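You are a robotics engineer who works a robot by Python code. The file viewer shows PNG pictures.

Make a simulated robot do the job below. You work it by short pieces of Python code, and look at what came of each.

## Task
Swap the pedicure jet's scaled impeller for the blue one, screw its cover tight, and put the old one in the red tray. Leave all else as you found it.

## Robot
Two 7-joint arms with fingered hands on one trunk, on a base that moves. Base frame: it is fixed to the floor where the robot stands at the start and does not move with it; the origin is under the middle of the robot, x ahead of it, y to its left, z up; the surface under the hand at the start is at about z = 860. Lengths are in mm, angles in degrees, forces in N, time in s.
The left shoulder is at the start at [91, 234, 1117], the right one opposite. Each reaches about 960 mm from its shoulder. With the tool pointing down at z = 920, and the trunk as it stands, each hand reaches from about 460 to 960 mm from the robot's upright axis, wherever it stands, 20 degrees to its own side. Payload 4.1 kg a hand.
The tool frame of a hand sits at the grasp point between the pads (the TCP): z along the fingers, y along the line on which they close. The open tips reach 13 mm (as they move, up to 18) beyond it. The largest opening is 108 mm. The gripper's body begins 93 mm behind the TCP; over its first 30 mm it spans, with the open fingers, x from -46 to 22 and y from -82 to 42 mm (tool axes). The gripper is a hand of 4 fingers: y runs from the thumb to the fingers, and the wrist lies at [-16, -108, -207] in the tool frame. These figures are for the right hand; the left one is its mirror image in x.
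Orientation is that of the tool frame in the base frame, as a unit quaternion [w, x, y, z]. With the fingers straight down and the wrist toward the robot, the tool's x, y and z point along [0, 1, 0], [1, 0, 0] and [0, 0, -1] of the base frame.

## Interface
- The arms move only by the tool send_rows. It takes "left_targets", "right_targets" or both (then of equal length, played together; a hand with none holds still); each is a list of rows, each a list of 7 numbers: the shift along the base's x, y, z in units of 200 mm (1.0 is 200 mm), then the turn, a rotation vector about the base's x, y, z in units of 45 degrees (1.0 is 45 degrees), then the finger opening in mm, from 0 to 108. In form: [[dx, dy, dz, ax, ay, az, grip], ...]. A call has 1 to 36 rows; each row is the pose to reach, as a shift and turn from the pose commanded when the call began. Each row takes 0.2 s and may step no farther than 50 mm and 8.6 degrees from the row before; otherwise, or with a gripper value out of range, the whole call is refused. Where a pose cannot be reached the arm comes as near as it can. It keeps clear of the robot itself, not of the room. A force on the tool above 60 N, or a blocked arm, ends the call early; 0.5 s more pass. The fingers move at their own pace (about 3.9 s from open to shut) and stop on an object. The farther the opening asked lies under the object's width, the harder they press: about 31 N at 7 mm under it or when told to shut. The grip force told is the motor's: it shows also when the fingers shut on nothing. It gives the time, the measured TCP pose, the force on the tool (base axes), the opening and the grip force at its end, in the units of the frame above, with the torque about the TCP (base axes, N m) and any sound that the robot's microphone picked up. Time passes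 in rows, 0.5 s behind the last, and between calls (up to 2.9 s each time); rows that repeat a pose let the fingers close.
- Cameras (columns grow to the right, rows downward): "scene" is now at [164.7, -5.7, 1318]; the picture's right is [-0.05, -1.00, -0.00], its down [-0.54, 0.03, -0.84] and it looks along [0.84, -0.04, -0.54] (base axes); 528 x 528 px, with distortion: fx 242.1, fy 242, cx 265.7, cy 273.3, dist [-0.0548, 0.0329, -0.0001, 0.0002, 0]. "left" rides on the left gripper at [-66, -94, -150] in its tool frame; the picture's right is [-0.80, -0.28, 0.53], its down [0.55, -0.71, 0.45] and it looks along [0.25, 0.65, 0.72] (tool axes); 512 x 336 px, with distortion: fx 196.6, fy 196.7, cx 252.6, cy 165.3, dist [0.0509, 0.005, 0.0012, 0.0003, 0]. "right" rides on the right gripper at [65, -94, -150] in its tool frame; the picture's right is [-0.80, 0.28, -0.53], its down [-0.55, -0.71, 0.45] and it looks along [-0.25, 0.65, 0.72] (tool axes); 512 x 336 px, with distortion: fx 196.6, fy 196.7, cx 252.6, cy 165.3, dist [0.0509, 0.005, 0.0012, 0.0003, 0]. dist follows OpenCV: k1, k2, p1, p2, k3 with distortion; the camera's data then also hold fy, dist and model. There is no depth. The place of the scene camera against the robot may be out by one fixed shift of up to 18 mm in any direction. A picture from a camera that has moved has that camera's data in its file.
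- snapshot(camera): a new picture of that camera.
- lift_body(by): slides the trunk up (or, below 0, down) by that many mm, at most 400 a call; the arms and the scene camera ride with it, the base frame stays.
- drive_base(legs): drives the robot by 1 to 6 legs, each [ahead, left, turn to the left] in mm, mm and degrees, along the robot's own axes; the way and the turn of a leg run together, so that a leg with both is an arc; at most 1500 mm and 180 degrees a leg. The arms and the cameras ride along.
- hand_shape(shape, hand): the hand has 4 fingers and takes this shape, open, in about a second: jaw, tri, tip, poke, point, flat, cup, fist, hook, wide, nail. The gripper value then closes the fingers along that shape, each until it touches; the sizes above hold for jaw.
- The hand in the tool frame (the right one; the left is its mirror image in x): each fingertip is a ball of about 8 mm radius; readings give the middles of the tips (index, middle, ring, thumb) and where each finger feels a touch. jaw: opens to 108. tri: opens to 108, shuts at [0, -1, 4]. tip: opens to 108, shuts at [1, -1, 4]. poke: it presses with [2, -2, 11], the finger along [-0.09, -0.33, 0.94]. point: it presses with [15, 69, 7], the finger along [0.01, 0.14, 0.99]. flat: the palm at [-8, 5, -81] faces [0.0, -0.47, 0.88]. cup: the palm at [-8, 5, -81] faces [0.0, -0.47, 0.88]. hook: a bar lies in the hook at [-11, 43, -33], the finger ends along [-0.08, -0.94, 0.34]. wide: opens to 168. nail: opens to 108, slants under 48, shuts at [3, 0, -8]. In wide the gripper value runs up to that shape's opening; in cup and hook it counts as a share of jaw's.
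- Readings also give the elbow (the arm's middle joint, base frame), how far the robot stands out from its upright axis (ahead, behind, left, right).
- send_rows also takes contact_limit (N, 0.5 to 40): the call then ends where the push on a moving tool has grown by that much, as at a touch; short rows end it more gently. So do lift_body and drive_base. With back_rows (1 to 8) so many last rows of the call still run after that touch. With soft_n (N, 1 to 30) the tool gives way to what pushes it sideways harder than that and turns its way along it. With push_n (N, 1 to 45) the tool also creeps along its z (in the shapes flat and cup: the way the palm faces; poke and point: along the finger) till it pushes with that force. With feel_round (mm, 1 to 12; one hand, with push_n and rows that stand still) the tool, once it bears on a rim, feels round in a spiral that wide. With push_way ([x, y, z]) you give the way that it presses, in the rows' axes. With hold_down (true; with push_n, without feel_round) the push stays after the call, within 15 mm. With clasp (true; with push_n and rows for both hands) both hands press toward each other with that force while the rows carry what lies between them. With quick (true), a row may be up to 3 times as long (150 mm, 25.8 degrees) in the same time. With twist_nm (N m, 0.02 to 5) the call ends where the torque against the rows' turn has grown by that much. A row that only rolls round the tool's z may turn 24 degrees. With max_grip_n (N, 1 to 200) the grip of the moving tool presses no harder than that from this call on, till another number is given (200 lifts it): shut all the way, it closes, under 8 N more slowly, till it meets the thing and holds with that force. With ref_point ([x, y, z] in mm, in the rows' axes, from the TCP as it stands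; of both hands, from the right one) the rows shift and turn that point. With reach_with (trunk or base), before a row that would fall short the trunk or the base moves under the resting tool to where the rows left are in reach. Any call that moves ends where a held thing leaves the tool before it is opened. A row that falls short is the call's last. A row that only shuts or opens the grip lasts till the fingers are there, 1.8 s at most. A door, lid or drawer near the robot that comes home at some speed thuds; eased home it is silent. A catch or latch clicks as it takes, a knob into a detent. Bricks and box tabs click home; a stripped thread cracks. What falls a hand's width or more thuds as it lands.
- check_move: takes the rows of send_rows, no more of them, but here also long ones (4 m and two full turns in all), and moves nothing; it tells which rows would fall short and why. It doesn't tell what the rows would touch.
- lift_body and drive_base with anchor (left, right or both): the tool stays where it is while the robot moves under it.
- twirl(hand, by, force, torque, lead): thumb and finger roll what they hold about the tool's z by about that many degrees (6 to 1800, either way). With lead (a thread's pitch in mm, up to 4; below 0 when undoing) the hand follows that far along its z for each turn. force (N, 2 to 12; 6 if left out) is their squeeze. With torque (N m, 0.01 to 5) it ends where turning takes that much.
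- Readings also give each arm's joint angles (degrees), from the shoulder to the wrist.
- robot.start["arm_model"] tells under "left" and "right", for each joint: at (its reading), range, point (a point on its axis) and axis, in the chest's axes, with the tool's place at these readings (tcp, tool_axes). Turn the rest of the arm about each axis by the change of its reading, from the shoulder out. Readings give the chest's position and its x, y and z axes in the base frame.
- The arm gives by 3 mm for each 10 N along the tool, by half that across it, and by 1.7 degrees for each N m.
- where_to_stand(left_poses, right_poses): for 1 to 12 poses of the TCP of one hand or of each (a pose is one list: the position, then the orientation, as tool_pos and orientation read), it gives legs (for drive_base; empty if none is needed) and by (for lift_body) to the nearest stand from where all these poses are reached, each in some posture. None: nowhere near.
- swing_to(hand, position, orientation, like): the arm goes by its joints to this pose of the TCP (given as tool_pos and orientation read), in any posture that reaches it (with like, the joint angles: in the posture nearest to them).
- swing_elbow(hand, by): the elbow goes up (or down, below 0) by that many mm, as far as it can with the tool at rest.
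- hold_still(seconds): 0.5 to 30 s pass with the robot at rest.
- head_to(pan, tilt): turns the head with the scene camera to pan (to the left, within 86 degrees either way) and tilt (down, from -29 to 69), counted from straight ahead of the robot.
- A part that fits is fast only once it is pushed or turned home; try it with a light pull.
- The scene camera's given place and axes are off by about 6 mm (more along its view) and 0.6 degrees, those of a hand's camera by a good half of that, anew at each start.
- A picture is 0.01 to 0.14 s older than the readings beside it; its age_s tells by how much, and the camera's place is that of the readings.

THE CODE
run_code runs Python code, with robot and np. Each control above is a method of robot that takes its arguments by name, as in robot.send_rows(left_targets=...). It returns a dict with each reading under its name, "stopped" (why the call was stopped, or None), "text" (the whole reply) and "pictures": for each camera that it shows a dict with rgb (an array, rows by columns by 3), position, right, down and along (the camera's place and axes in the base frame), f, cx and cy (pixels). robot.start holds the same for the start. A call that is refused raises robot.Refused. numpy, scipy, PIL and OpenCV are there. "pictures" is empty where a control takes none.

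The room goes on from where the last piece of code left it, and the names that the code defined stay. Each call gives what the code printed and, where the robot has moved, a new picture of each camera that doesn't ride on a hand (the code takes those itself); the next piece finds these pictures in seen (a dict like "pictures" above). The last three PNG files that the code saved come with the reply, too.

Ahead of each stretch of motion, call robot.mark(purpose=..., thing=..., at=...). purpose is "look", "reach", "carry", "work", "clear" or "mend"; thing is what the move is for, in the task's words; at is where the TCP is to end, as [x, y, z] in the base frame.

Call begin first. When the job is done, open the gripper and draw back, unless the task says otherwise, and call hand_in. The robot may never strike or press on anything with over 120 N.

Request:
begin()

```text
The code runs in /workdir/runs/start0.
time: 0.0
left_tool_pos: [648.8, 235.4, 1146.1]
left_orientation: [0.0, 0.707, 0.707, 0.0]
left_ft_force: [-0.4, 0.2, 0.4]
left_wrist_torque: [0.0, 0.05, -0.01]
left_finger_gap: 107.7
left_finger_force: 0.1
left_shape: jaw
left_fingertips: [[-9.6, 61.3, 4.1], [9.8, 60.8, 3.5], [28.5, 61.8, 0.2], [6.7, -60.5, 1.8]]
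left_joint angles: [80.0, 63.1, -40.2, 113.0, 72.8, -100.2, 60.9]
left_elbow: [373.7, 489.5, 1169.9]
right_tool_pos: [594.8, -289.2, 1066.3]
right_orientation: [-0.001, 0.707, 0.707, 0.0]
right_ft_force: [-0.3, 0.2, 0.4]
right_wrist_torque: [-0.01, 0.0, 0.01]
right_finger_gap: 107.7
right_finger_force: 0.2
right_shape: jaw
right_fingertips: [[9.2, 60.6, 3.4], [-9.6, 61.8, 4.8], [-28.7, 62.3, -0.6], [-7.1, -61.3, 1.2]]
right_joint angles: [65.4, 73.2, -29.7, 105.9, -106.8, 92.5, -138.2]
right_elbow: [303.6, -554.3, 1137.2]
trunk travel left (down, up): [-607.0, 333.0]
robot x, y, heading: [-1.4, 1.3, -0.1]
stands out: [731.0, 289.0, 568.0, 632.0]
chest position: [3.7, -1.1, 1099.4]
chest axes: [[1.0, 0.0, -0.0042], [0.0, 1.0, 0.0004], [0.0042, -0.0004, 1.0]]
head pan, tilt: [-2.7, 32.7]
at 0 s; pictures: scene
```

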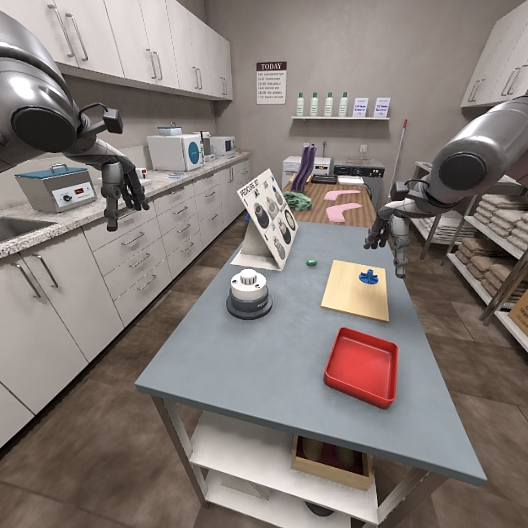

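```python
from PIL import Image
import cv2, json
print(robot.start.keys())
print({k:v for k,v in robot.start['pictures']['scene'].items() if k!='rgb'})
def snap(c):
    r=robot.snapshot(camera=c); return r['pictures'][c]
S0=snap('scene');L0=snap('left');R0=snap('right')
def save(p,name,box=None,s=2):
    im=Image.fromarray(np.asarray(p['rgb']).astype(np.uint8))
    if box: im=im.crop(box)
    im=im.resize((int(im.width*s),int(im.height*s)),Image.BICUBIC); im.save(name)
save(S0,'s.png',(200,150,420,420),4)
save(L0,'l.png');save(R0,'r.png')
for p in (S0,L0,R0): print({k:v for k,v in p.items() if k!='rgb'})
print(robot.start['arm_model'])
```

```text
dict_keys(['stopped', 'text', 'time', 'left_tool_pos', 'left_orientation', 'left_ft_force', 'left_wrist_torque', 'left_finger_gap', 'left_finger_force', 'left_shape', 'left_fingertips', 'left_joint angles', 'left_elbow', 'right_tool_pos', 'right_orientation', 'right_ft_force', 'right_wrist_torque', 'right_finger_gap', 'right_finger_force', 'right_shape', 'right_fingertips', 'right_joint angles', 'right_elbow', 'trunk travel left (down, up)', 'robot x, y, heading', 'stands out', 'chest position', 'chest axes', 'head pan, tilt', 'pictures', 'arm_model'])
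{'position': array([ 164.7,   -5.7, 1318. ]), 'right': array([-4.790e-02, -9.989e-01, -2.000e-04]), 'down': array([-0.543 ,  0.0261, -0.8393]), 'along': array([ 0.8384, -0.0401, -0.5436]), 'f': 242.1, 'cx': 265.7, 'cy': 273.3, 'fy': 242.0, 'dist': array([-0.0548,  0.0329, -0.0001,  0.0002,  0.    ]), 'model': 'radial', 'age_s': 0.047}
{'position': array([ 164.7,   -5.7, 1318. ]), 'right': array([-4.790e-02, -9.989e-01, -2.000e-04]), 'down': array([-0.543 ,  0.0261, -0.8393]), 'along': array([ 0.8384, -0.0401, -0.5436]), 'f': 242.1, 'cx': 265.7, 'cy': 273.3, 'fy': 242.0, 'dist': array([-0.0548,  0.0329, -0.0001,  0.0002,  0.    ]), 'model': 'radial', 'age_s': 0.047}
{'position': array([ 554.7,  169.2, 1297. ]), 'right': array([-0.284 , -0.7976, -0.5322]), 'down': array([-0.7062,  0.5494, -0.4464]), 'along': array([ 0.6485,  0.249 , -0.7194]), 'f': 196.6, 'cx': 252.6, 'cy': 165.3, 'fy': 196.7, 'dist': array([0.0509, 0.005 , 0.0012, 0.0003, 0.    ]), 'model': 'radial', 'age_s': 0.04}
{'position': array([ 500.9, -223. , 1215.9]), 'right': array([ 0.2826, -0.798 ,  0.5322]), 'down': array([-0.7062, -0.5486, -0.4476]), 'along': array([ 0.6492, -0.2494, -0.7185]), 'f': 196.6, 'cx': 252.6, 'cy': 165.3, 'fy': 196.7, 'dist': array([0.0509, 0.005 , 0.0012, 0.0003, 0.    ]), 'model': 'radial', 'age_s': 0.033}
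{'left': {'at': [80.0, 63.07, -40.19, 112.98, 72.8, -100.23, 60.86], 'range': [[-66.0, 170.0], [-23.0, 147.0], [-147.0, 147.0], [2.0, 144.0], [-164.0, 164.0], [-115.0, 115.0], [-172.0, 172.0]], 'point': [[65.4, 166.1, 0.5], [86.8, 234.3, 17.8], [165.4, 317.2, 29.2], [367.6, 490.8, 71.9], [423.5, 413.3, 126.8], [529.9, 252.1, 258.4], [563.3, 252.1, 214.8]], 'axis': [[0.0012, -0.9554, -0.2952], [0.1697, -0.2907, 0.9417], [-0.6851, -0.7216, -0.0993], [0.4317, -0.2924, -0.8533], [-0.2726, 0.8595, -0.4324], [-0.6937, -0.487, -0.5306], [-0.6077, 0.0002, 0.7942]], 'slides': [False, False, False, False, False, False, False], 'tcp': [639.7, 235.8, 52.3], 'tool_axes': [[0.0001, 1.0, -0.0002], [1.0, -0.0001, 0.0073], [0.0073, -0.0002, -1.0]]}, 'right': {'at': [65.42, 73.16, -29.67, 105.93, -106.77, 92.47, -138.16], 'range': [[-66.0, 170.0], [-23.0, 147.0], [-147.0, 147.0], [2.0, 144.0], [-164.0, 164.0], [-115.0, 115.0], [-172.0, 172.0]], 'point': [[65.4, -165.3, 0.6], [85.1, -235.1, 12.9], [143.6, -333.9, 15.7], [303.0, -550.5, 38.6], [384.5, -502.2, 95.2], [476.6, -304.0, 177.9], [510.1, -304.0, 134.2]], 'axis': [[-0.0012, -0.9552, 0.2959], [-0.4124, -0.269, -0.8704], [0.5088, -0.8605, 0.0249], [-0.4524, -0.2426, 0.8582], [0.5647, 0.6669, 0.4862], [-0.5303, 0.7446, -0.4053], [0.6074, 0.0002, -0.7944]], 'slides': [False, False, False, False, False, False, False], 'tcp': [586.3, -287.8, -28.3], 'tool_axes': [[-0.0006, 1.0, -0.0002], [1.0, 0.0006, 0.0071], [0.0071, -0.0001, -1.0]]}}
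at 0 s; pictures: s.png, l.png, r.png
```

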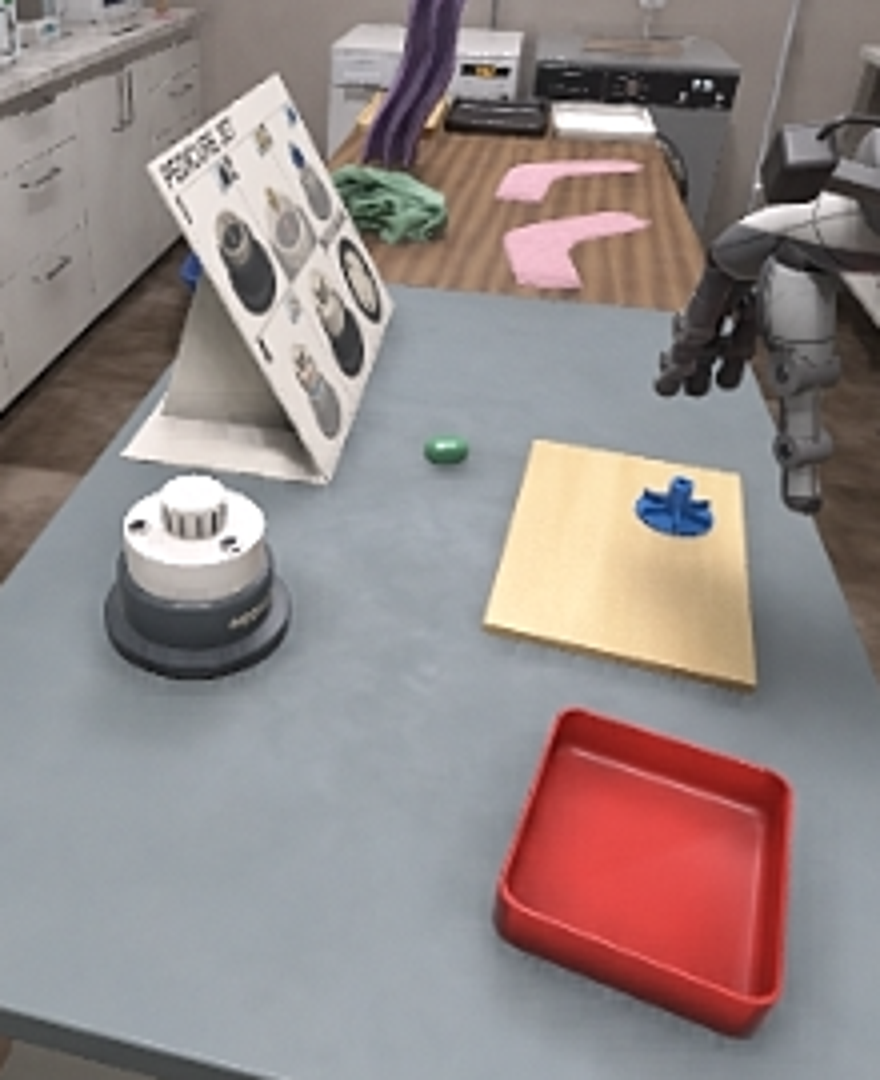

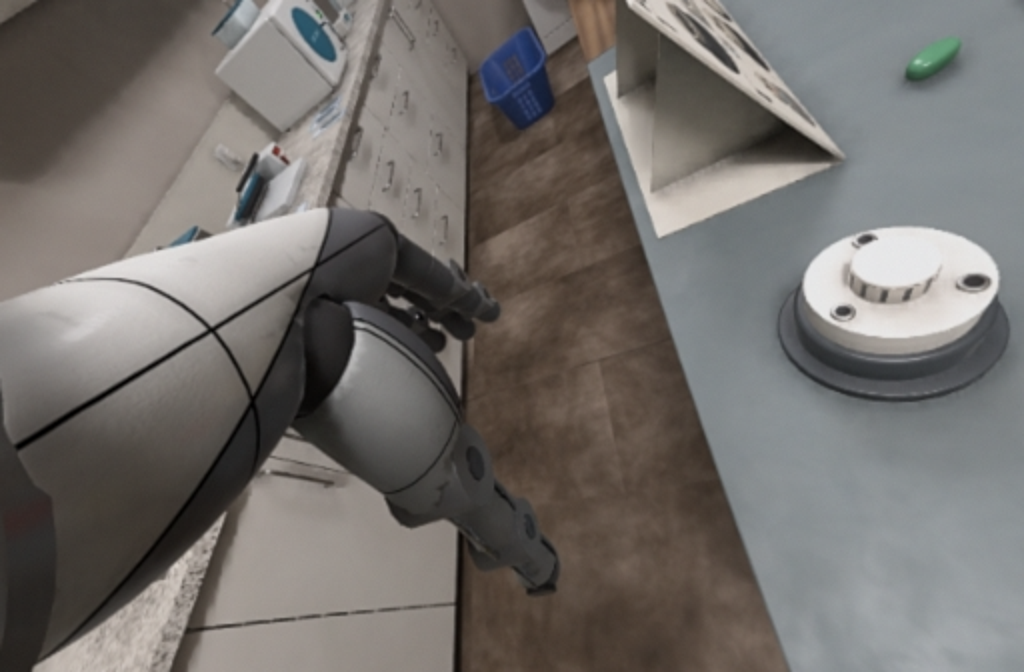

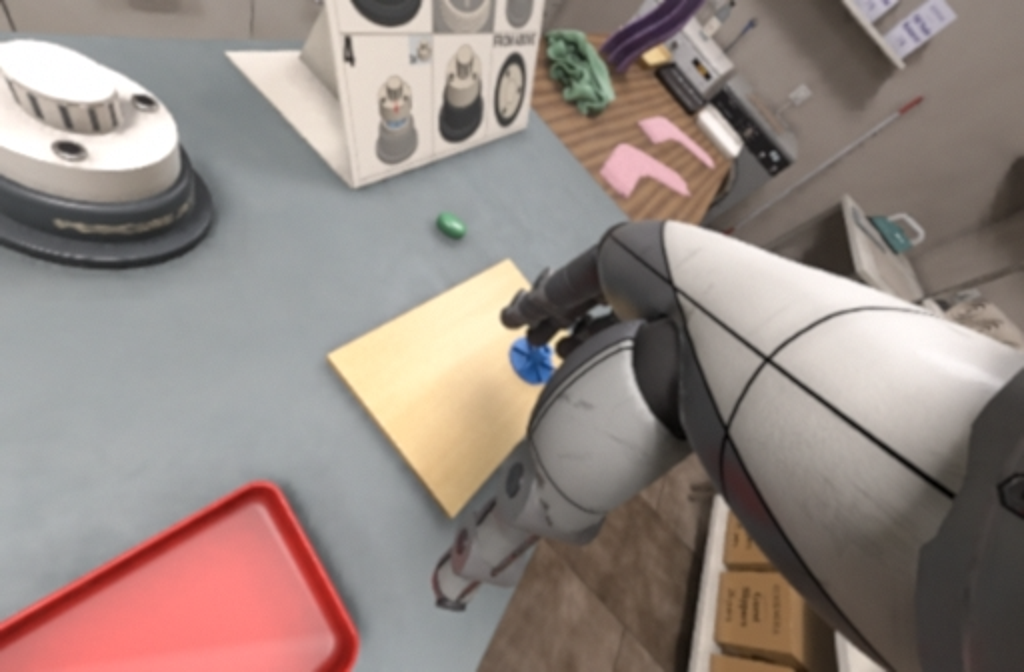

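```python
def snapn(c,n=6):
    ps=[snap(c) for i in range(n)]
    p=dict(ps[0]); p['rgb']=np.mean([np.asarray(q['rgb'],float) for q in ps],0).round().astype(np.uint8); return p
S0=snapn('scene');L0=snapn('left');R0=snapn('right')
def K(p): return np.array([[p['f'],0,p['cx']],[0,p['fy'],p['cy']],[0,0,1]])
def Rm(p): return np.array([p['right'],p['down'],p['along']])
def ray(p,u,v):
    x=cv2.undistortPointsIter(np.array([[[u,v]]],float),K(p),np.array(p['dist']),None,None,(3,100,1e-9))[0,0]
    d=Rm(p).T@np.array([x[0],x[1],1]); return d/np.linalg.norm(d)
def onz(p,u,v,z):
    d=ray(p,u,v);o=np.array(p['position']);return o+d*(z-o[2])/d[2]
def proj(p,X):
    X=np.atleast_2d(np.array(X,float)); c=(X-p['position'])@Rm(p).T
    return cv2.projectPoints(c,np.zeros(3),np.zeros(3),K(p),np.array(p['dist']))[0][:,0]
def tri(*obs):
    A=np.zeros((3,3));b=np.zeros(3)
    for p,u,v in obs:
        d=ray(p,u,v);M=np.eye(3)-np.outer(d,d);A+=M;b+=M@p['position']
    X=np.linalg.solve(A,b)
    return X,[np.round(proj(p,X)[0]-[u,v],1) for p,u,v in obs]
np.set_printoptions(precision=1,suppress=True)
def zoom(p,name,box,s):
    a=cv2.resize(p['rgb'][box[1]:box[3],box[0]:box[2]],None,fx=s,fy=s,interpolation=cv2.INTER_LANCZOS4)
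    Image.fromarray(a).save(name)
src=np.float32([[148,165],[278,73],[395,303],[328,483]])/4+[200,150]-0.5
H=cv2.getPerspectiveTransform(np.float32(src),np.float32([[0,0],[900,0],[900,800],[0,800]]))
Image.fromarray(cv2.warpPerspective(S0['rgb'],H,(900,800),flags=cv2.INTER_LANCZOS4)).save('card.png')
zoom(R0,'r.png',(150,0,290,105),7)
zoom(S0,'s.png',(215,255,285,325),13)
```

```text
at 0 s; pictures: card.png, r.png, s.png
```

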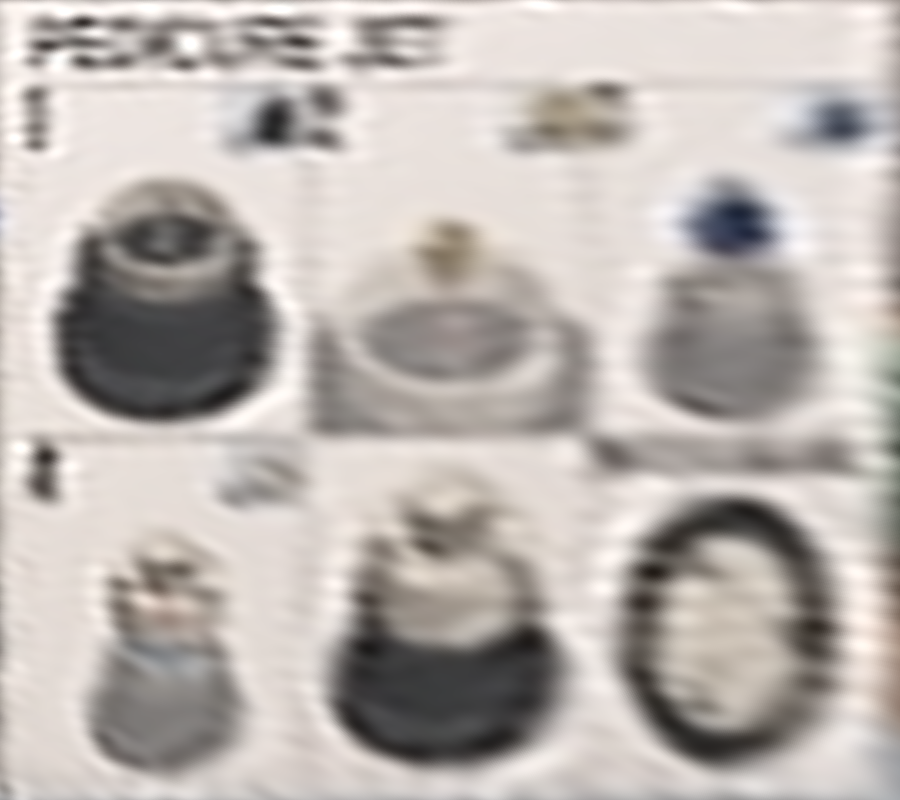

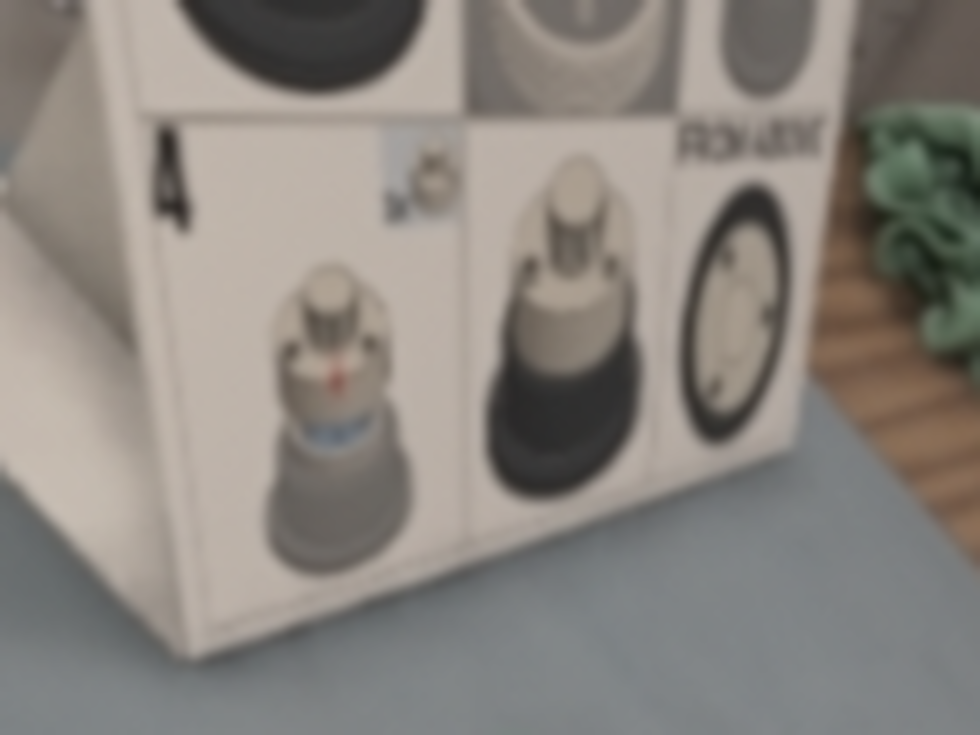

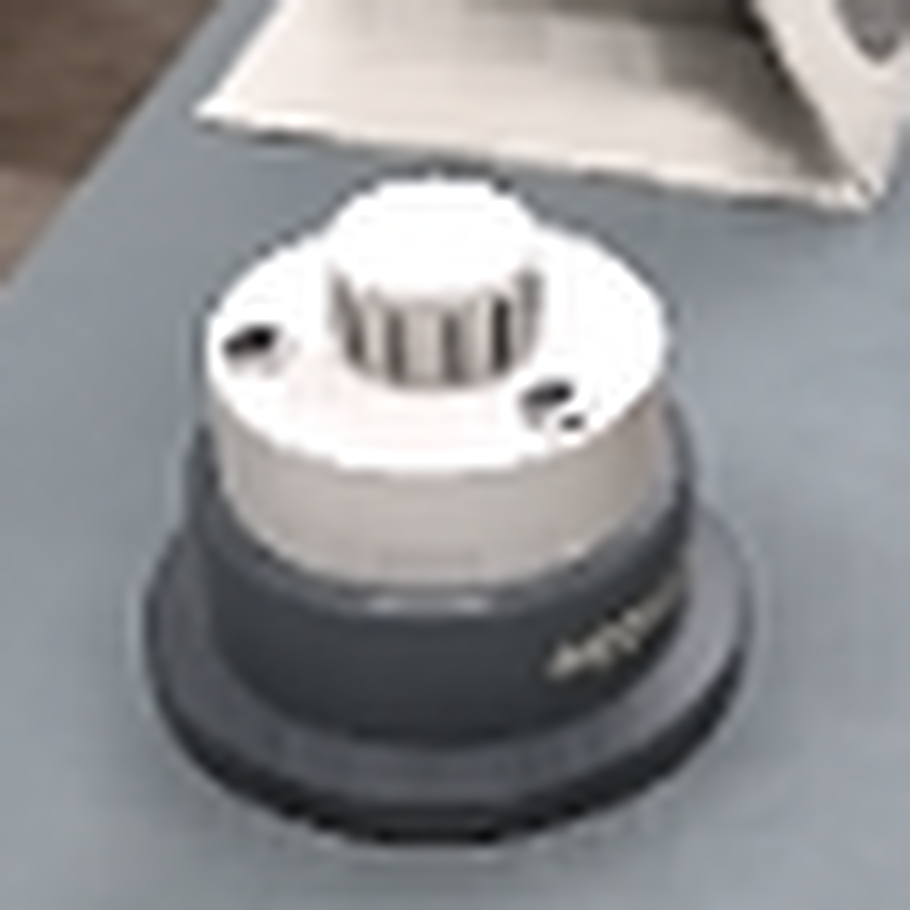

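```python
zoom(L0,'l.png',(380,100,512,210),8)
zoom(R0,'r.png',(0,10,120,140),8)
zoom(S0,'s.png',(345,255,395,300),18)
```

```text
at 0 s; pictures: l.png, r.png, s.png
```

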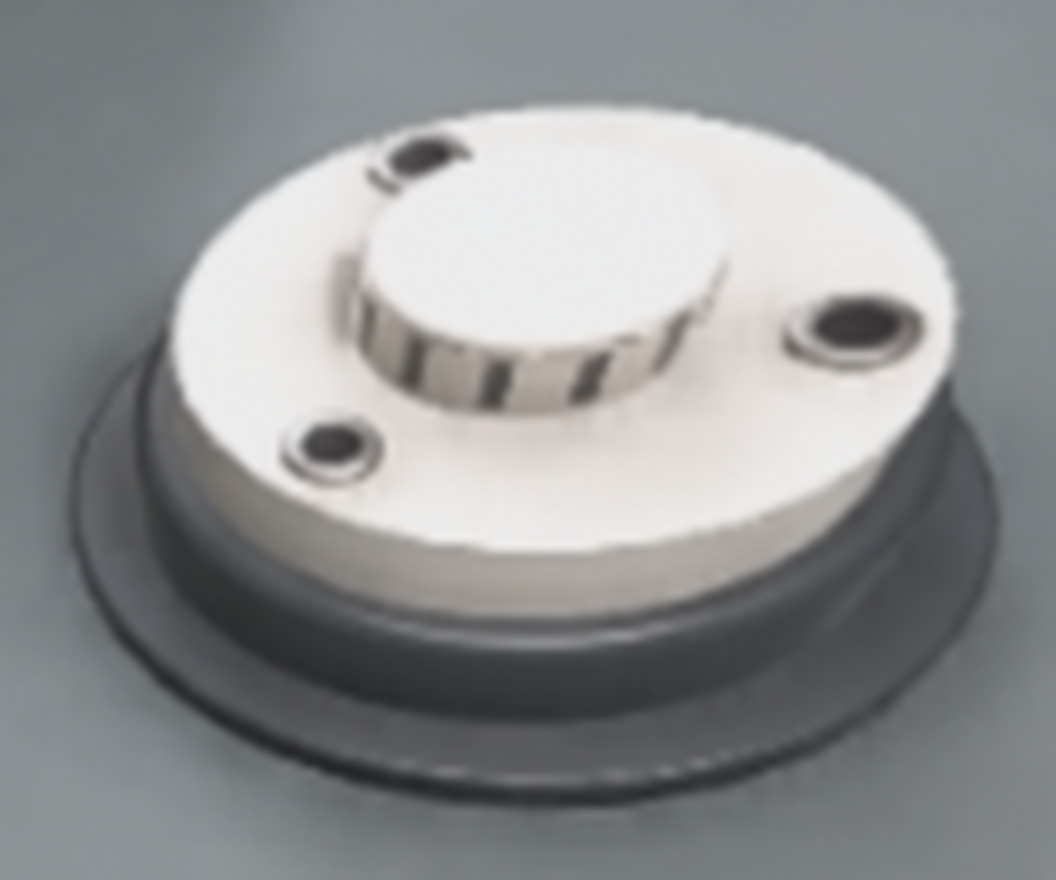

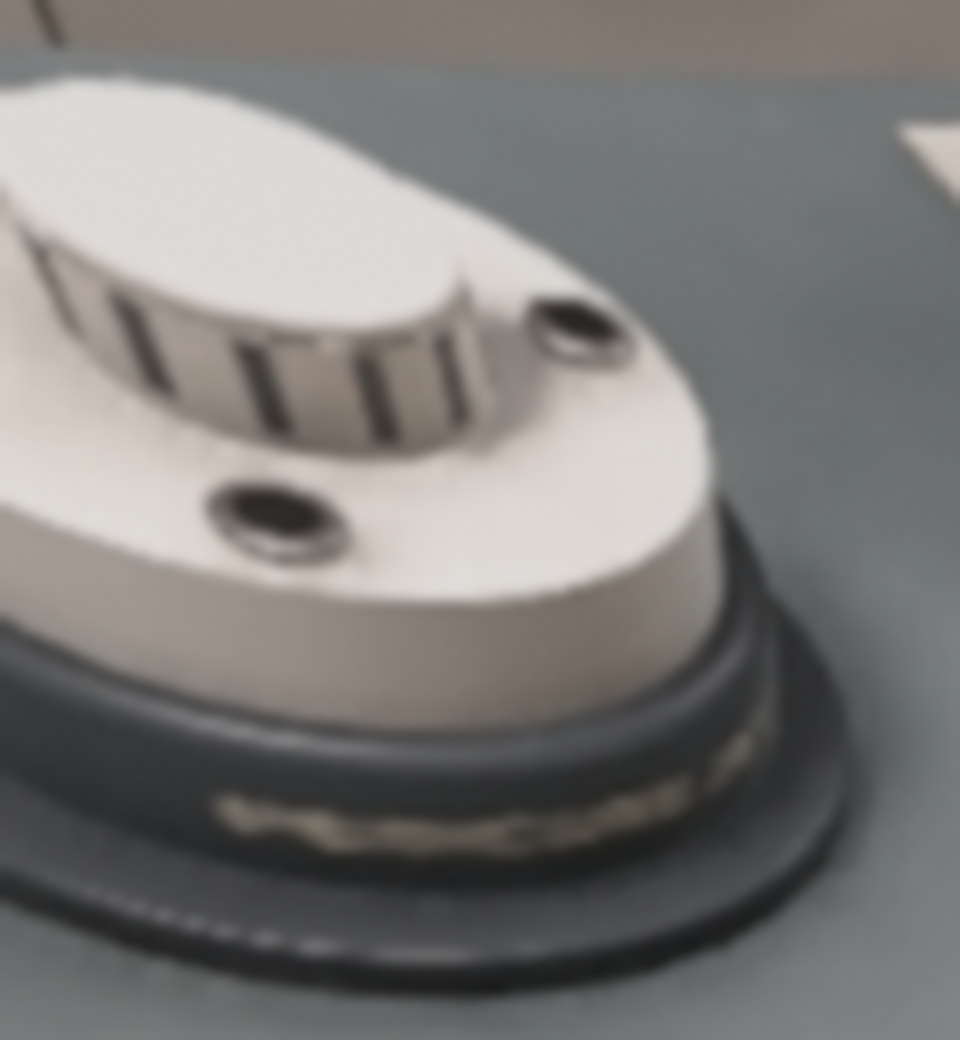

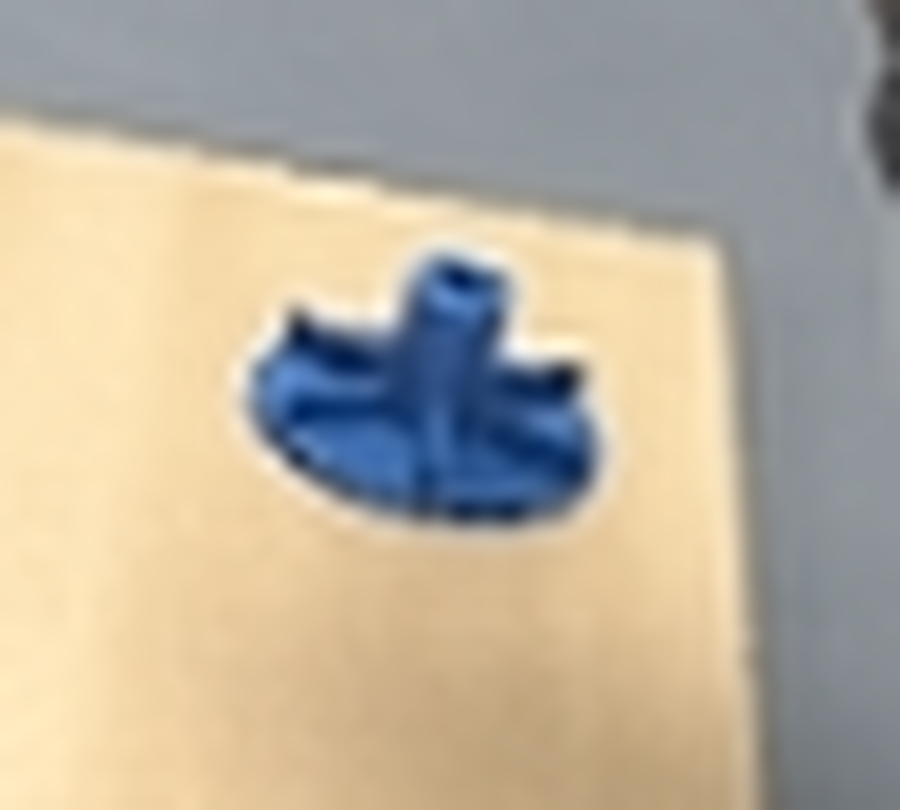

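```python
def Z(box,s): return lambda x,y:(box[0]+(x+.5)/s-.5,box[1]+(y+.5)/s-.5)
zl=Z((380,100),8);zr=Z((0,10),8);zs=Z((215,255),13); z2=Z((0,0),2); z4=Z((200,150),4)
F={}
F['nozA']=[(L0,*zl(857,324)),(R0,*zr(277,511)),(S0,*zs(549,396))]
F['nozB']=[(L0,*zl(333,443)),(S0,*zs(252,342))]
F['nozC']=[(L0,*zl(420,157)),(R0,*zr(577,320))]
F['cardR']=[(L0,*z2(845,157)),(R0,*Z((150,0),7)(188,660)),(S0,*zs(870,208))]
F['cardL']=[(L0,*z2(659,236)),(R0,*zr(897,125)),(S0,*zs(195,115))]
F['green']=[(L0,*z2(933,58)),(R0,*z2(451,226)),(S0,*z4(446,450))]
F['b1']=[(R0,*z2(328,357)),(S0,*z4(485,624))]
F['b2']=[(R0,*z2(510,258)),(S0,*z4(534,439))]
F['b3']=[(R0,*z2(452,514)),(S0,*z4(756,684))]
F['imp']=[(R0,*z2(535,360)),(S0,*Z((345,255),18)(428,425))]
for k,o in F.items():
    print(k,*tri(*o))
    if len(o)==3: print('   LR',*tri(*o[:2]))
```

```text
nozA [667.2 -16.1 954.7] [array([-4.6,  3.6]), array([-4.1, -6.6]), array([3.6, 0.7])]
   LR [666.6 -22.4 952.9] [array([1.3, 1.8]), array([ 2.4, -1.2])]
nozB [682.5  47.  965.9] [array([-2.1,  3.8]), array([ 1.7, -1.4])]
nozC [729.2 -10.8 953.1] [array([0.8, 1.7]), array([ 1.9, -1.2])]
cardR [ 862.9 -103.3  874.2] [array([-2.4,  3. ]), array([-1.2, -3. ]), array([2.9, 0.1])]
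   LR [ 863.2 -109.2  873. ] [array([0.5, 1.5]), array([ 1.1, -1. ])]
cardL [917.5  77.9 874.5] [array([-1.8,  2.3]), array([-1.6, -3.5]), array([2.9, 0.3])]
   LR [916.9  71.9 874.1] [array([0.4, 1.1]), array([ 1.1, -1. ])]
green [ 903.3 -213.6  881.2] [array([-2.5,  3.1]), array([-1.1, -2.6]), array([2.7, 0.1])]
   LR [ 904.9 -220.   878.8] [array([0.2, 1.5]), array([ 0.8, -0.8])]
b1 [ 674.  -191.8  869.2] [array([-1.3, -4. ]), array([2.3, 1.5])]
b2 [ 961.4 -309.9  852. ] [array([-0.2, -2.2]), array([1.2, 1.2])]
b3 [ 600.4 -351.2  878.4] [array([-2. , -2.7]), array([2.4, 0.3])]
imp [ 806.9 -386.4  868.7] [array([-1.7, -2.8]), array([2.5, 0.7])]
at 0 s; pictures: none, as the robot has not moved
```

```python
from scipy.spatial.transform import Rotation as Rot
def qR(q): return Rot.from_quat([q[1],q[2],q[3],q[0]])
def Rq(R): q=R.as_quat(); return [float(q[3]),float(q[0]),float(q[1]),float(q[2])]
def tips(r,h): return qR(r[h+'_orientation']).apply(np.array(r[h+'_fingertips']))+r[h+'_tool_pos']
def zoomp(p,name,box,s,pts=(),curves=()):
    a=cv2.resize(p['rgb'][box[1]:box[3],box[0]:box[2]],None,fx=s,fy=s,interpolation=cv2.INTER_LANCZOS4).copy()
    for X in pts:
        u=(proj(p,X)[0]-box[:2]+.5)*s-.5
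        cv2.circle(a,(int(u[0]),int(u[1])),3,(255,0,0),-1)
    for C in curves:
        u=(proj(p,C)-box[:2]+.5)*s-.5
        cv2.polylines(a,[np.int32(u.round())],False,(0,255,0),1,cv2.LINE_AA)
    if name: Image.fromarray(a).save(name)
    return a
def ball(p,X,r=8):
    d=X-p['position'];d/=np.linalg.norm(d);a=np.cross(d,[0,0,1.]);a/=np.linalg.norm(a);b=np.cross(d,a)
    t=np.linspace(0,2*np.pi,40);return X+r*(np.outer(np.cos(t),a)+np.outer(np.sin(t),b))
st=robot.start
tl=tips(st,'left');tr=tips(st,'right')
a=zoomp(S0,None,(90,175,160,245),8,tl,[ball(S0,x) for x in tl]);b=zoomp(S0,None,(350,220,420,290),8,tr,[ball(S0,x) for x in tr])
Image.fromarray(np.hstack([a,b])).save('s.png')
zoomp(L0,'l.png',(190,120,310,310),5,tl,[ball(L0,x) for x in tl]);zoomp(R0,'r.png',(200,120,320,320),5,tr,[ball(R0,x) for x in tr]);
r=robot.snapshot(camera='left');print(r['text'])
```

```text
taken
at 0 s; pictures: s.png, l.png, r.png
```

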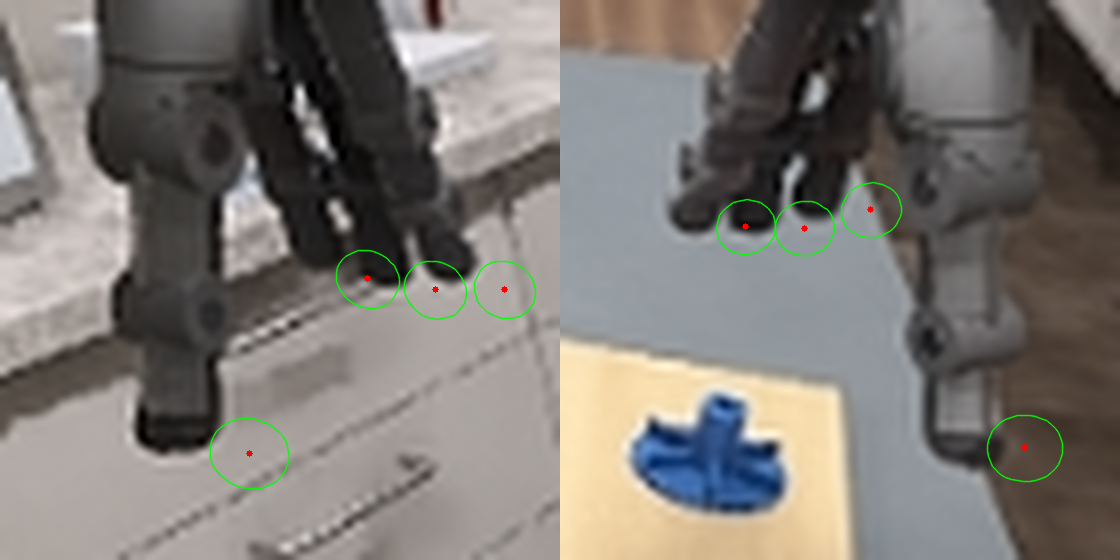

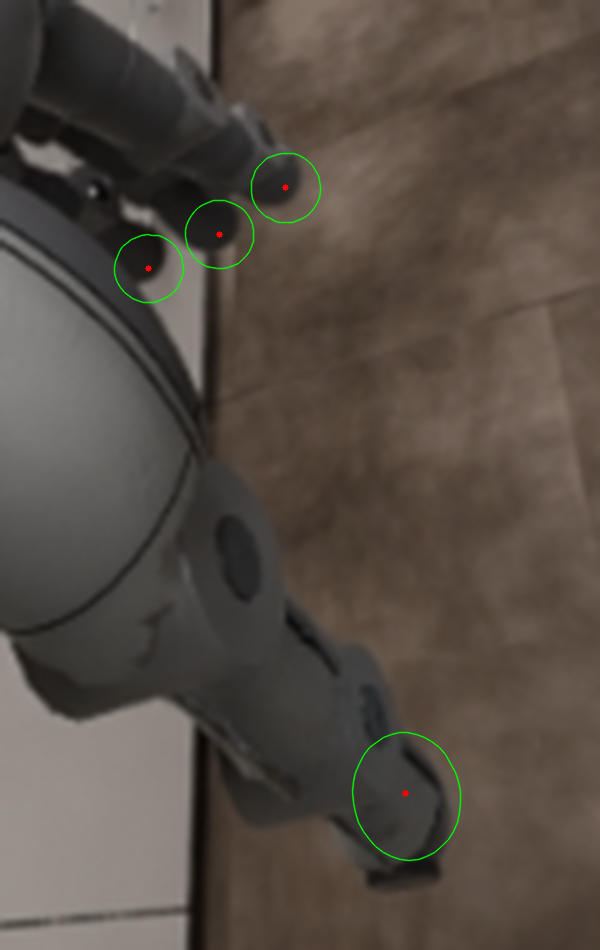

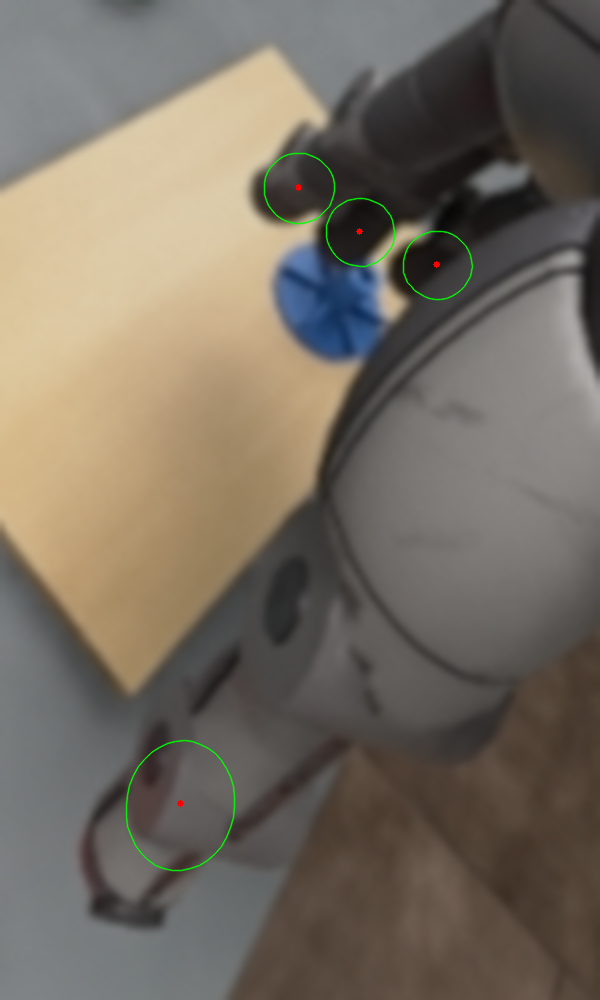

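```python
from scipy.optimize import least_squares
S0['cam']='scene';L0['cam']='left';R0['cam']='right'
CAL={'scene':np.zeros(6),'left':np.zeros(6),'right':np.zeros(6)}
def cor(p,cal=None):
    c=(cal or CAL)[p['cam']];q=dict(p);R=Rot.from_matrix(Rm(p)).as_matrix()
    q['position']=np.array(p['position'])+R.T@c[:3]
    R2=Rot.from_rotvec(np.radians(c[3:6])).as_matrix()@R
    q['right'],q['down'],q['along']=R2;return q
za=Z((90,175),8);zb=Z((350,220),8);zc=Z((190,120),5);zd=Z((200,120),5)
TIPO=[(S0,st,'left',0,za(447,256)),(S0,st,'left',1,za(378,260)),(S0,st,'left',2,za(314,246)),
(S0,st,'right',0,zb(693-560,209)),(S0,st,'right',1,zb(750-560,210)),(S0,st,'right',2,zb(816-560,194)),
(L0,st,'left',0,zc(274,181)),(L0,st,'left',1,zc(211,226)),(L0,st,'left',2,zc(139,257)),
(R0,st,'right',0,zd(281,193)),(R0,st,'right',1,zd(345,238)),(R0,st,'right',2,zd(417,269))]
def BA(F,TIPO,extra=None):
    ks=list(F);X0=np.concatenate([np.zeros(21)]+[tri(*F[k])[0] for k in ks])
    def res(x):
        cal={'scene':x[:6],'left':x[6:12],'right':x[12:18]};o=x[18:21]
        r=[x[:6]/[11,11,12,.5,.5,.5],x[6:12]/[2.5,2.5,3.5,.3,.3,.3],x[12:18]/[2.5,2.5,3.5,.3,.3,.3],o/1.5]
        for i,k in enumerate(ks):
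            X=x[21+3*i:24+3*i]
            for p,u,v in F[k]: r.append((proj(cor(p,cal),X)[0]-[u,v])/.4)
        for p,s,h,i,uv in TIPO:
            X=qR(s[h+'_orientation']).apply(np.array(s[h+'_fingertips'][i])+o*[1 if h=='right' else -1,1,1])+s[h+'_tool_pos']
            r.append((proj(cor(p,cal),X)[0]-uv)/.7)
        P={k:x[21+3*i:24+3*i] for i,k in enumerate(ks)}
        r.append([(P['b1'][2]-P['b2'][2])/.5,(P['b1'][2]-P['b3'][2])/.5,(P['cardR'][2]-P['cardL'][2])/1.5,(P['nozA'][2]-P['nozB'][2])/.3,(P['nozA'][2]-P['nozC'][2])/.3])
        if extra: r.append(extra(P,cal))
        return np.concatenate(r)
    s=least_squares(res,X0);x=s.x;sd=np.sqrt(np.diag(np.linalg.inv(s.jac.T@s.jac)))
    CAL.update({'scene':x[:6],'left':x[6:12],'right':x[12:18]})
    print('cost',s.cost,len(s.fun)-len(x),CAL,x[18:21])
    P={k:x[21+3*i:24+3*i] for i,k in enumerate(ks)}
    for i,k in enumerate(ks): print(k,P[k],sd[21+3*i:24+3*i],[proj(cor(p),P[k])[0]-[u,v] for p,u,v in F[k]])
    return P
P=BA(F,TIPO)
J=(P['nozA']+P['nozB']+P['nozC'])/3;print(J,[np.linalg.norm(P[k]-J) for k in('nozA','nozB','nozC')])
```

```text
cost 9.201314186131775 47 {'scene': array([11.3, 10.8,  1.8, -0.5, -0.5,  0.3]), 'left': array([ 1.8,  1.6,  0.9,  0.1, -0.1, -0. ]), 'right': array([ 3.3, -1.4,  0.8,  0.1, -0.2,  0.2])} [-0.  -0.2 -0.1]
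nozA [667.5 -23.7 950.1] [2.3 0.9 2.5] [array([-0.,  0.]), array([-0.,  0.]), array([ 0.1, -0.2])]
nozB [689.1  36.2 950.1] [2.4 0.9 2.5] [array([0. , 0.1]), array([-0. , -0.2])]
nozC [730.4 -12.3 950.1] [2.5 0.8 2.5] [array([-0. ,  0.1]), array([0., 0.])]
cardR [ 865.2 -111.7  869.3] [3.8 1.1 3.5] [array([0. , 0.1]), array([ 0., -0.]), array([ 0. , -0.2])]
cardL [919.4  70.6 869.5] [4.2 1.3 3.6] [array([0. , 0.1]), array([ 0.1, -0. ]), array([-0.1,  0. ])]
green [ 907.1 -223.   875.4] [4.6 1.8 3.9] [array([-0.1, -0.2]), array([-0.2,  0.2]), array([-0.1,  0.1])]
b1 [ 670.5 -201.6  871.3] [2.5 1.4 3.2] [array([ 0. , -0.1]), array([0.1, 0.2])]
b2 [ 933.3 -312.7  871.3] [4.8 2.4 3.2] [array([-0. ,  0.1]), array([-0. , -0.1])]
b3 [ 602.9 -364.4  871.3] [2.2 2.4 3.2] [array([0.1, 0.2]), array([-0.3, -0.1])]
imp [ 809.1 -399.   866.3] [6.  4.1 5.8] [array([-0.1, -0.2]), array([0.3, 0.1])]
[695.7   0.1 950.1] [np.float64(36.85135429758202), np.float64(36.74387792342933), np.float64(36.8335464225953)]
at 0 s; pictures: none, as the robot has not moved
```

```python
def circ(c,r,z,n=90):
    t=np.linspace(0,2*np.pi,n);return np.c_[c[0]+r*np.cos(t),c[1]+r*np.sin(t),np.full(n,z)]
def fitcirc(obs,c,r0,z0,free=False):
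    def res(x):
        cc=x[2:4] if free else c
        return [np.linalg.norm(onz(cor(p),u,v,x[1])[:2]-cc[:2])-x[0] for p,u,v in obs]
    s=least_squares(res,[r0,z0]+(list(c[:2]) if free else []));return s.x,np.round(s.fun,1)
O=lambda p,z,pts:[(p,*z(*q)) for q in pts]
print('cover top',fitcirc(O(L0,zl,[(172,330),(560,551),(955,300),(590,104),(340,512),(800,505)])+O(R0,zr,[(450,601),(711,460),(100,537),(560,258)])+O(S0,zs,[(207,345),(667,340),(440,470)]),J,48,947,True))
print('knob top',fitcirc(O(L0,zl,[(366,255),(530,345),(725,240)])+O(R0,zr,[(100,77),(330,328),(455,270),(150,280)])+O(S0,zs,[(435,177),(435,290)]),J,22,970))
print('knob bottom',fitcirc(O(L0,zl,[(520,414),(400,385),(640,387)])+O(R0,zr,[(370,460),(200,418)])+O(S0,zs,[(435,389)]),J,22,947))
print('cover bottom',fitcirc(O(L0,zl,[(540,620),(300,560),(760,570)])+O(R0,zr,[(450,731),(100,668),(670,675)])+O(S0,zs,[(440,585),(260,520)]),J,48,915))
print('foot bottom',fitcirc(O(L0,zl,[(540,805),(200,700),(850,730)])+O(R0,zr,[(450,994),(100,930),(780,908)])+O(S0,zs,[(440,843),(200,750)]),J,70,862))
print('foot top',fitcirc(O(L0,zl,[(530,779),(72,510),(1000,520)])+O(R0,zr,[(430,955),(200,930)])+O(S0,zs,[(440,803),(145,620),(755,620)]),J,70,872))
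print('body bot',fitcirc(O(L0,zl,[(530,720),(250,650)])+O(R0,zr,[(470,888),(200,855)])+O(S0,zs,[(440,745),(240,670)]),J,55,872))
Sc=cor(S0)
for n,q in dict(t1=(570,708),t2=(792,775),t3=(770,1010),t4=(497,890)).items(): print(n,onz(Sc,*z4(*q),895))
print('tray floor',onz(Sc,*z4(640,870),865))
zi=Z((345,255),18)
for q in [(250,395),(603,450),(470,525),(428,425)]: print(onz(Sc,*zi(*q),873))
for z in (900,905,910,915): print(onz(Sc,*zi(458,275),z))
for q in [(136,383),(487,481),(370,226),(300,221),(222,271)]: print('table',onz(Sc,*q,863))
```

```text
cover top (array([ 47.1, 946.1, 695.8,  -0.3]), array([ 0.5,  0.5, -0.7, -0.4, -0.5,  1. , -0.1, -0.3, -0.4,  0.6, -0.9,
        0.7,  0.1]))
knob top (array([ 20.8, 970.5]), array([ 0. , -0.2, -0.8, -0.1,  0.7, -0.5, -0.1,  0.7,  0.3]))
knob bottom (array([ 20.4, 946.4]), array([-0.1, -0.2,  0.4,  0.6, -0.6,  0. ]))
cover bottom (array([ 46.6, 917.3]), array([ 0.9, -1.2,  0.4,  1.2,  1.7,  1. , -0.2, -3.8]))
foot bottom (array([ 64.3, 865.9]), array([ 1. , -1. ,  0.9,  0.5, -0.5,  1.1,  0.7, -2.7]))
foot top (array([ 65.4, 877.8]), array([-1.3,  0.5, -0.1, -0.9, -0.3,  0.8, -1.5,  2.7]))
body bot (array([ 52.5, 881.3]), array([ 0.7,  0.7,  0.2,  0.6,  0.3, -2.4]))
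t1 [ 564.5 -223.7  895. ]
t2 [ 506.9 -331.9  895. ]
t3 [ 377.9 -254.2  895. ]
t4 [ 444.4 -148.9  895. ]
tray floor [ 472.8 -238.5  865. ]
[ 811.1 -362.9  873. ]
[ 790.5 -421.4  873. ]
[ 768.1 -386.7  873. ]
[ 799.9 -392.3  873. ]
[ 808.3 -395.   900. ]
[ 800.4 -390.3  905. ]
[ 792.4 -385.7  910. ]
[ 784.5 -381.1  915. ]
table [457.3 225.4 863. ]
table [ 277.6 -352.2  863. ]
table [1284.4 -608.7  863. ]
table [1360.8 -262.7  863. ]
table [879.  94. 863.]
at 0 s; pictures: none, as the robot has not moved
```

```python
R0q=qR([0,.70710678,.70710678,0])
def Ry(yaw): return Rot.from_euler('z',yaw,degrees=True)*R0q
cmd={h:[np.array(st[h+'_tool_pos']),qR(st[h+'_orientation']),108.] for h in('left','right')}
def row(h,p,R,g):
    return [*map(float,(np.array(p)-cmd[h][0])/200),*map(float,np.degrees((R*cmd[h][1].inv()).as_rotvec())/45),float(g)]
J=np.array([695.8,0,0])
for h in('left','right'):
  for sg in(1,-1):
    rows=[row(h,[696,0,960],Ry(sg*y),60) for y in range(0,180,15)]
    r=robot.check_move(**{h+'_targets':rows});print(h,sg,r['text'])
print(r.keys())
```

```text
left 1 left hand would fall short: row 10, 11, 12 (row 10: joint 6 at its end (1 is at the shoulder); short by 1.0 mm and 17.0 degrees; no clear posture reaches the last pose from here; it does with the base 100.0 mm ahead and 0.0 to the left; it does with the tool turned by [-8.0, -29.0, 0.0] degrees about the base axes; with reach_with the robot looks for a place from which the rows are in reach)
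left fingertips at the last pose, as now bent (base frame): [[639.0, 25.0, 957.0], [634.0, 6.0, 957.0], [628.0, -11.0, 961.0], [752.0, -23.0, 959.0]]
left -1 left hand would fall short: row 11, 12 (row 11: joint 6 at its end (1 is at the shoulder); short by 1.0 mm and 3.0 degrees; no clear posture reaches the last pose from here; it does with the base 100.0 mm ahead and 0.0 to the left; it does with the tool turned by [8.0, -29.0, 0.0] degrees about the base axes; with reach_with the robot looks for a place from which the rows are in reach)
left fingertips at the last pose, as now bent (base frame): [[634.0, -7.0, 957.0], [639.0, -25.0, 957.0], [642.0, -43.0, 961.0], [756.0, 9.0, 959.0]]
right 1 right hand would fall short: row 5, 6, 7, 8, 9, 10, 11, 12 (row 5: joint 7 at its end (1 is at the shoulder); short by 1.0 mm and 16.0 degrees; no clear posture reaches the last pose from here; it does with the base 100.0 mm ahead and 0.0 to the left; it does with the tool turned by [-8.0, -29.0, 0.0] degrees about the base axes; with reach_with the robot looks for a place from which the rows are in reach)
right fingertips at the last pose, as now bent (base frame): [[634.0, 8.0, 957.0], [638.0, 27.0, 957.0], [643.0, 44.0, 961.0], [756.0, -8.0, 959.0]]
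right -1 right hand would fall short: row 9, 10, 11, 12 (row 9: joint 3, 6 at its end (1 is at the shoulder); short by 1.0 mm and 8.0 degrees; no clear posture reaches the last pose from here; it does with the base 100.0 mm ahead and 0.0 to the left; it does with the tool turned by [8.0, -29.0, 0.0] degrees about the base axes; with reach_with the robot looks for a place from which the rows are in reach)
right fingertips at the last pose, as now bent (base frame): [[639.0, -23.0, 957.0], [633.0, -5.0, 957.0], [628.0, 12.0, 961.0], [752.0, 24.0, 959.0]]
dict_keys(['stopped', 'text', 'right hand would fall short', 'right fingertips at the last pose, as now bent (base frame)', 'pictures'])
at 0 s; pictures: scene
```

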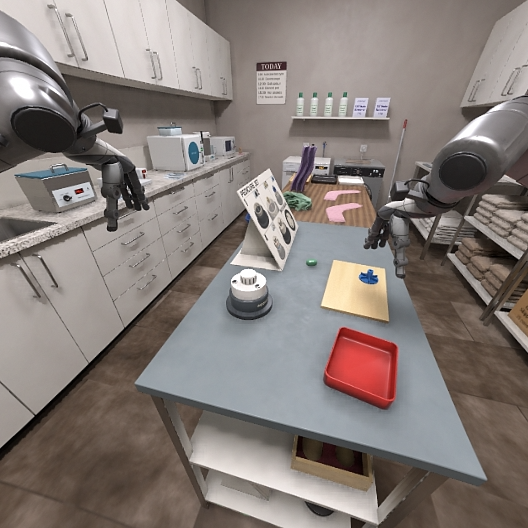

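```python
last=st
def brief(r,h):
    print('t',r.get('time'),'stop',r['stopped'],'|',h,r[h+'_tool_pos'],'rot',np.degrees((qR(r[h+'_orientation'])*R0q.inv()).as_rotvec()),'F',r[h+'_ft_force'],'T',r[h+'_wrist_torque'],'gap',r[h+'_finger_gap'],'ff',r[h+'_finger_force'])
    for l in r['text'].split('\n'):
        k=l.split(':')[0]
        if k not in st: print('   ',l)
def plan(h,wps,vmax=38,wmax=8.2,ease=True,gmax=8):
    # wps: (pos,Rot,grip); corners rounded, eased at both ends
    pts=[cmd[h]]+[[np.array(w[0],float),w[1],w[2]] for w in wps]
    L=[max(np.linalg.norm(b[0]-a[0])/vmax,np.degrees((b[1]*a[1].inv()).magnitude())/wmax,abs(b[2]-a[2])/gmax,1e-3) for a,b in zip(pts,pts[1:])]
    C=np.r_[0,np.cumsum(L)];T=C[-1]
    n=max(1,int(np.ceil(T+(1 if ease and T>1 else 0))));w=np.ones(n)
    if ease and n>2: w[0]=w[-1]=.5
    s=np.cumsum(w)/w.sum()*T
    def at(x):
        x=min(max(x,0),T);i=min(np.searchsorted(C,x,side='right')-1,len(L)-1);f=(x-C[i])/L[i];a,b=pts[i],pts[i+1]
        return a[0]+f*(b[0]-a[0]),Rot.from_rotvec(f*(b[1]*a[1].inv()).as_rotvec())*a[1],a[2]+f*(b[2]-a[2])
    out=[]
    for x in s:
        p,R,g=at(x);d=min(.6,x,T-x)
        out.append(((at(x-d)[0]+p+at(x+d)[0])/3,R,g))
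    return out
def rowsof(h,poses):
    rows=[];prev=np.zeros(3)
    for p,R,g in poses:
        r=row(h,p,R,g);v=np.array(r[3:6]);n=np.linalg.norm(v)
        if n>1e-6:
            v2=v-8*v/n
            if np.linalg.norm(v2-prev)<np.linalg.norm(v-prev): v=v2
        prev=v;r[3:6]=map(float,v);rows.append(r)
    return rows
def send(left=None,right=None,**kw):
    global last
    d={h:list(v) for h,v in(('left',left),('right',right)) if v};n=max(map(len,d.values()))
    for h in d: d[h]+=[d[h][-1]]*(n-len(d[h]))
    r=robot.send_rows(**{h+'_targets':rowsof(h,v) for h,v in d.items()},**kw);last=r
    for h,v in d.items():
        if r['stopped'] or 'push_n' in kw or 'soft_n' in kw: cmd[h]=[np.array(r[h+'_tool_pos']),qR(r[h+'_orientation']),v[-1][2]]
        else: cmd[h]=[np.array(v[-1][0],float),v[-1][1],v[-1][2]]
        brief(r,h)
    return r
def shot(c,n=5):
    p=snapn(c,n);p['cam']=c;return p
robot.mark(purpose='reach',thing="pedicure jet's cover",at=[696,0,968])
r=robot.hand_shape(shape='tri',hand='left');print(r['left_fingertips'])
r=send(left=plan('left',[([690,30,1065],Ry(-90),76),([695.8,0,1002],Ry(-110),66)]))
print(r['text'])
L1=shot('left');R1=shot('right');S1=shot('scene')
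def jetc(): return [circ(J,20.6,970.5),circ(J,47,946.1),circ(J,65,877)]
tl=tips(r,'left')
zoomp(cor(L1),'l.png',(130,80,400,336),3,tl,jetc());zoomp(cor(S1),'s.png',(200,220,300,330),8,tl,jetc());
```

```text
[[-10.0, 61.2, 4.2], [9.8, 60.8, 3.5], [26.9, -7.5, -57.6], [6.7, -60.5, 1.8]]
t 5.2 stop None | left [696.3, -1.6, 1003.4] rot [  -0.3   -0.1 -109.9] F [-1.2, 0.0, 0.2] T [-0.03, -0.01, -0.01] gap 65.6 ff 0.1
    left joints allow a turn about the tool's z of: [30.0, -220.0]
time: 5.2
left_tool_pos: [696.3, -1.6, 1003.4]
left_orientation: [0.002, 0.985, -0.173, -0.001]
left_ft_force: [-1.2, 0.0, 0.2]
left_wrist_torque: [-0.03, -0.01, -0.01]
left_finger_gap: 65.6
left_finger_force: 0.1
left_shape: tri
left_fingertips: [[-8.7, 41.1, 3.9], [10.5, 41.1, 5.1], [27.5, -7.6, -60.0], [4.2, -41.3, 3.0]]
left_joint angles: [82.1, 25.8, -38.8, 65.9, 102.2, -96.0, -51.4]
left_elbow: [474.3, 275.4, 1102.1]
right_tool_pos: [596.1, -288.6, 1066.2]
right_orientation: [-0.001, 0.707, 0.707, 0.001]
right_ft_force: [0.1, 0.6, 0.4]
right_wrist_torque: [0.0, 0.03, -0.02]
right_finger_gap: 107.7
right_finger_force: 0.0
right_shape: jaw
right_fingertips: [[9.2, 60.6, 3.4], [-9.6, 61.8, 4.8], [-28.7, 62.3, -0.6], [-7.1, -61.3, 1.2]]
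right_joint angles: [65.5, 73.2, -29.7, 106.0, -106.7, 92.5, -138.1]
right_elbow: [303.6, -554.3, 1137.2]
left joints allow a turn about the tool's z of: [30.0, -220.0]
trunk travel left (down, up): [-607.0, 333.0]
robot x, y, heading: [-1.4, 1.3, -0.1]
stands out: [805.0, 289.0, 362.0, 633.0]
chest position: [5.2, -0.8, 1099.8]
chest axes: [[1.0, 0.0, -0.0047], [0.0, 1.0, 0.0012], [0.0047, -0.0012, 1.0]]
head pan, tilt: [-2.7, 32.7]
at 5 s; pictures: scene, l.png, s.png
```

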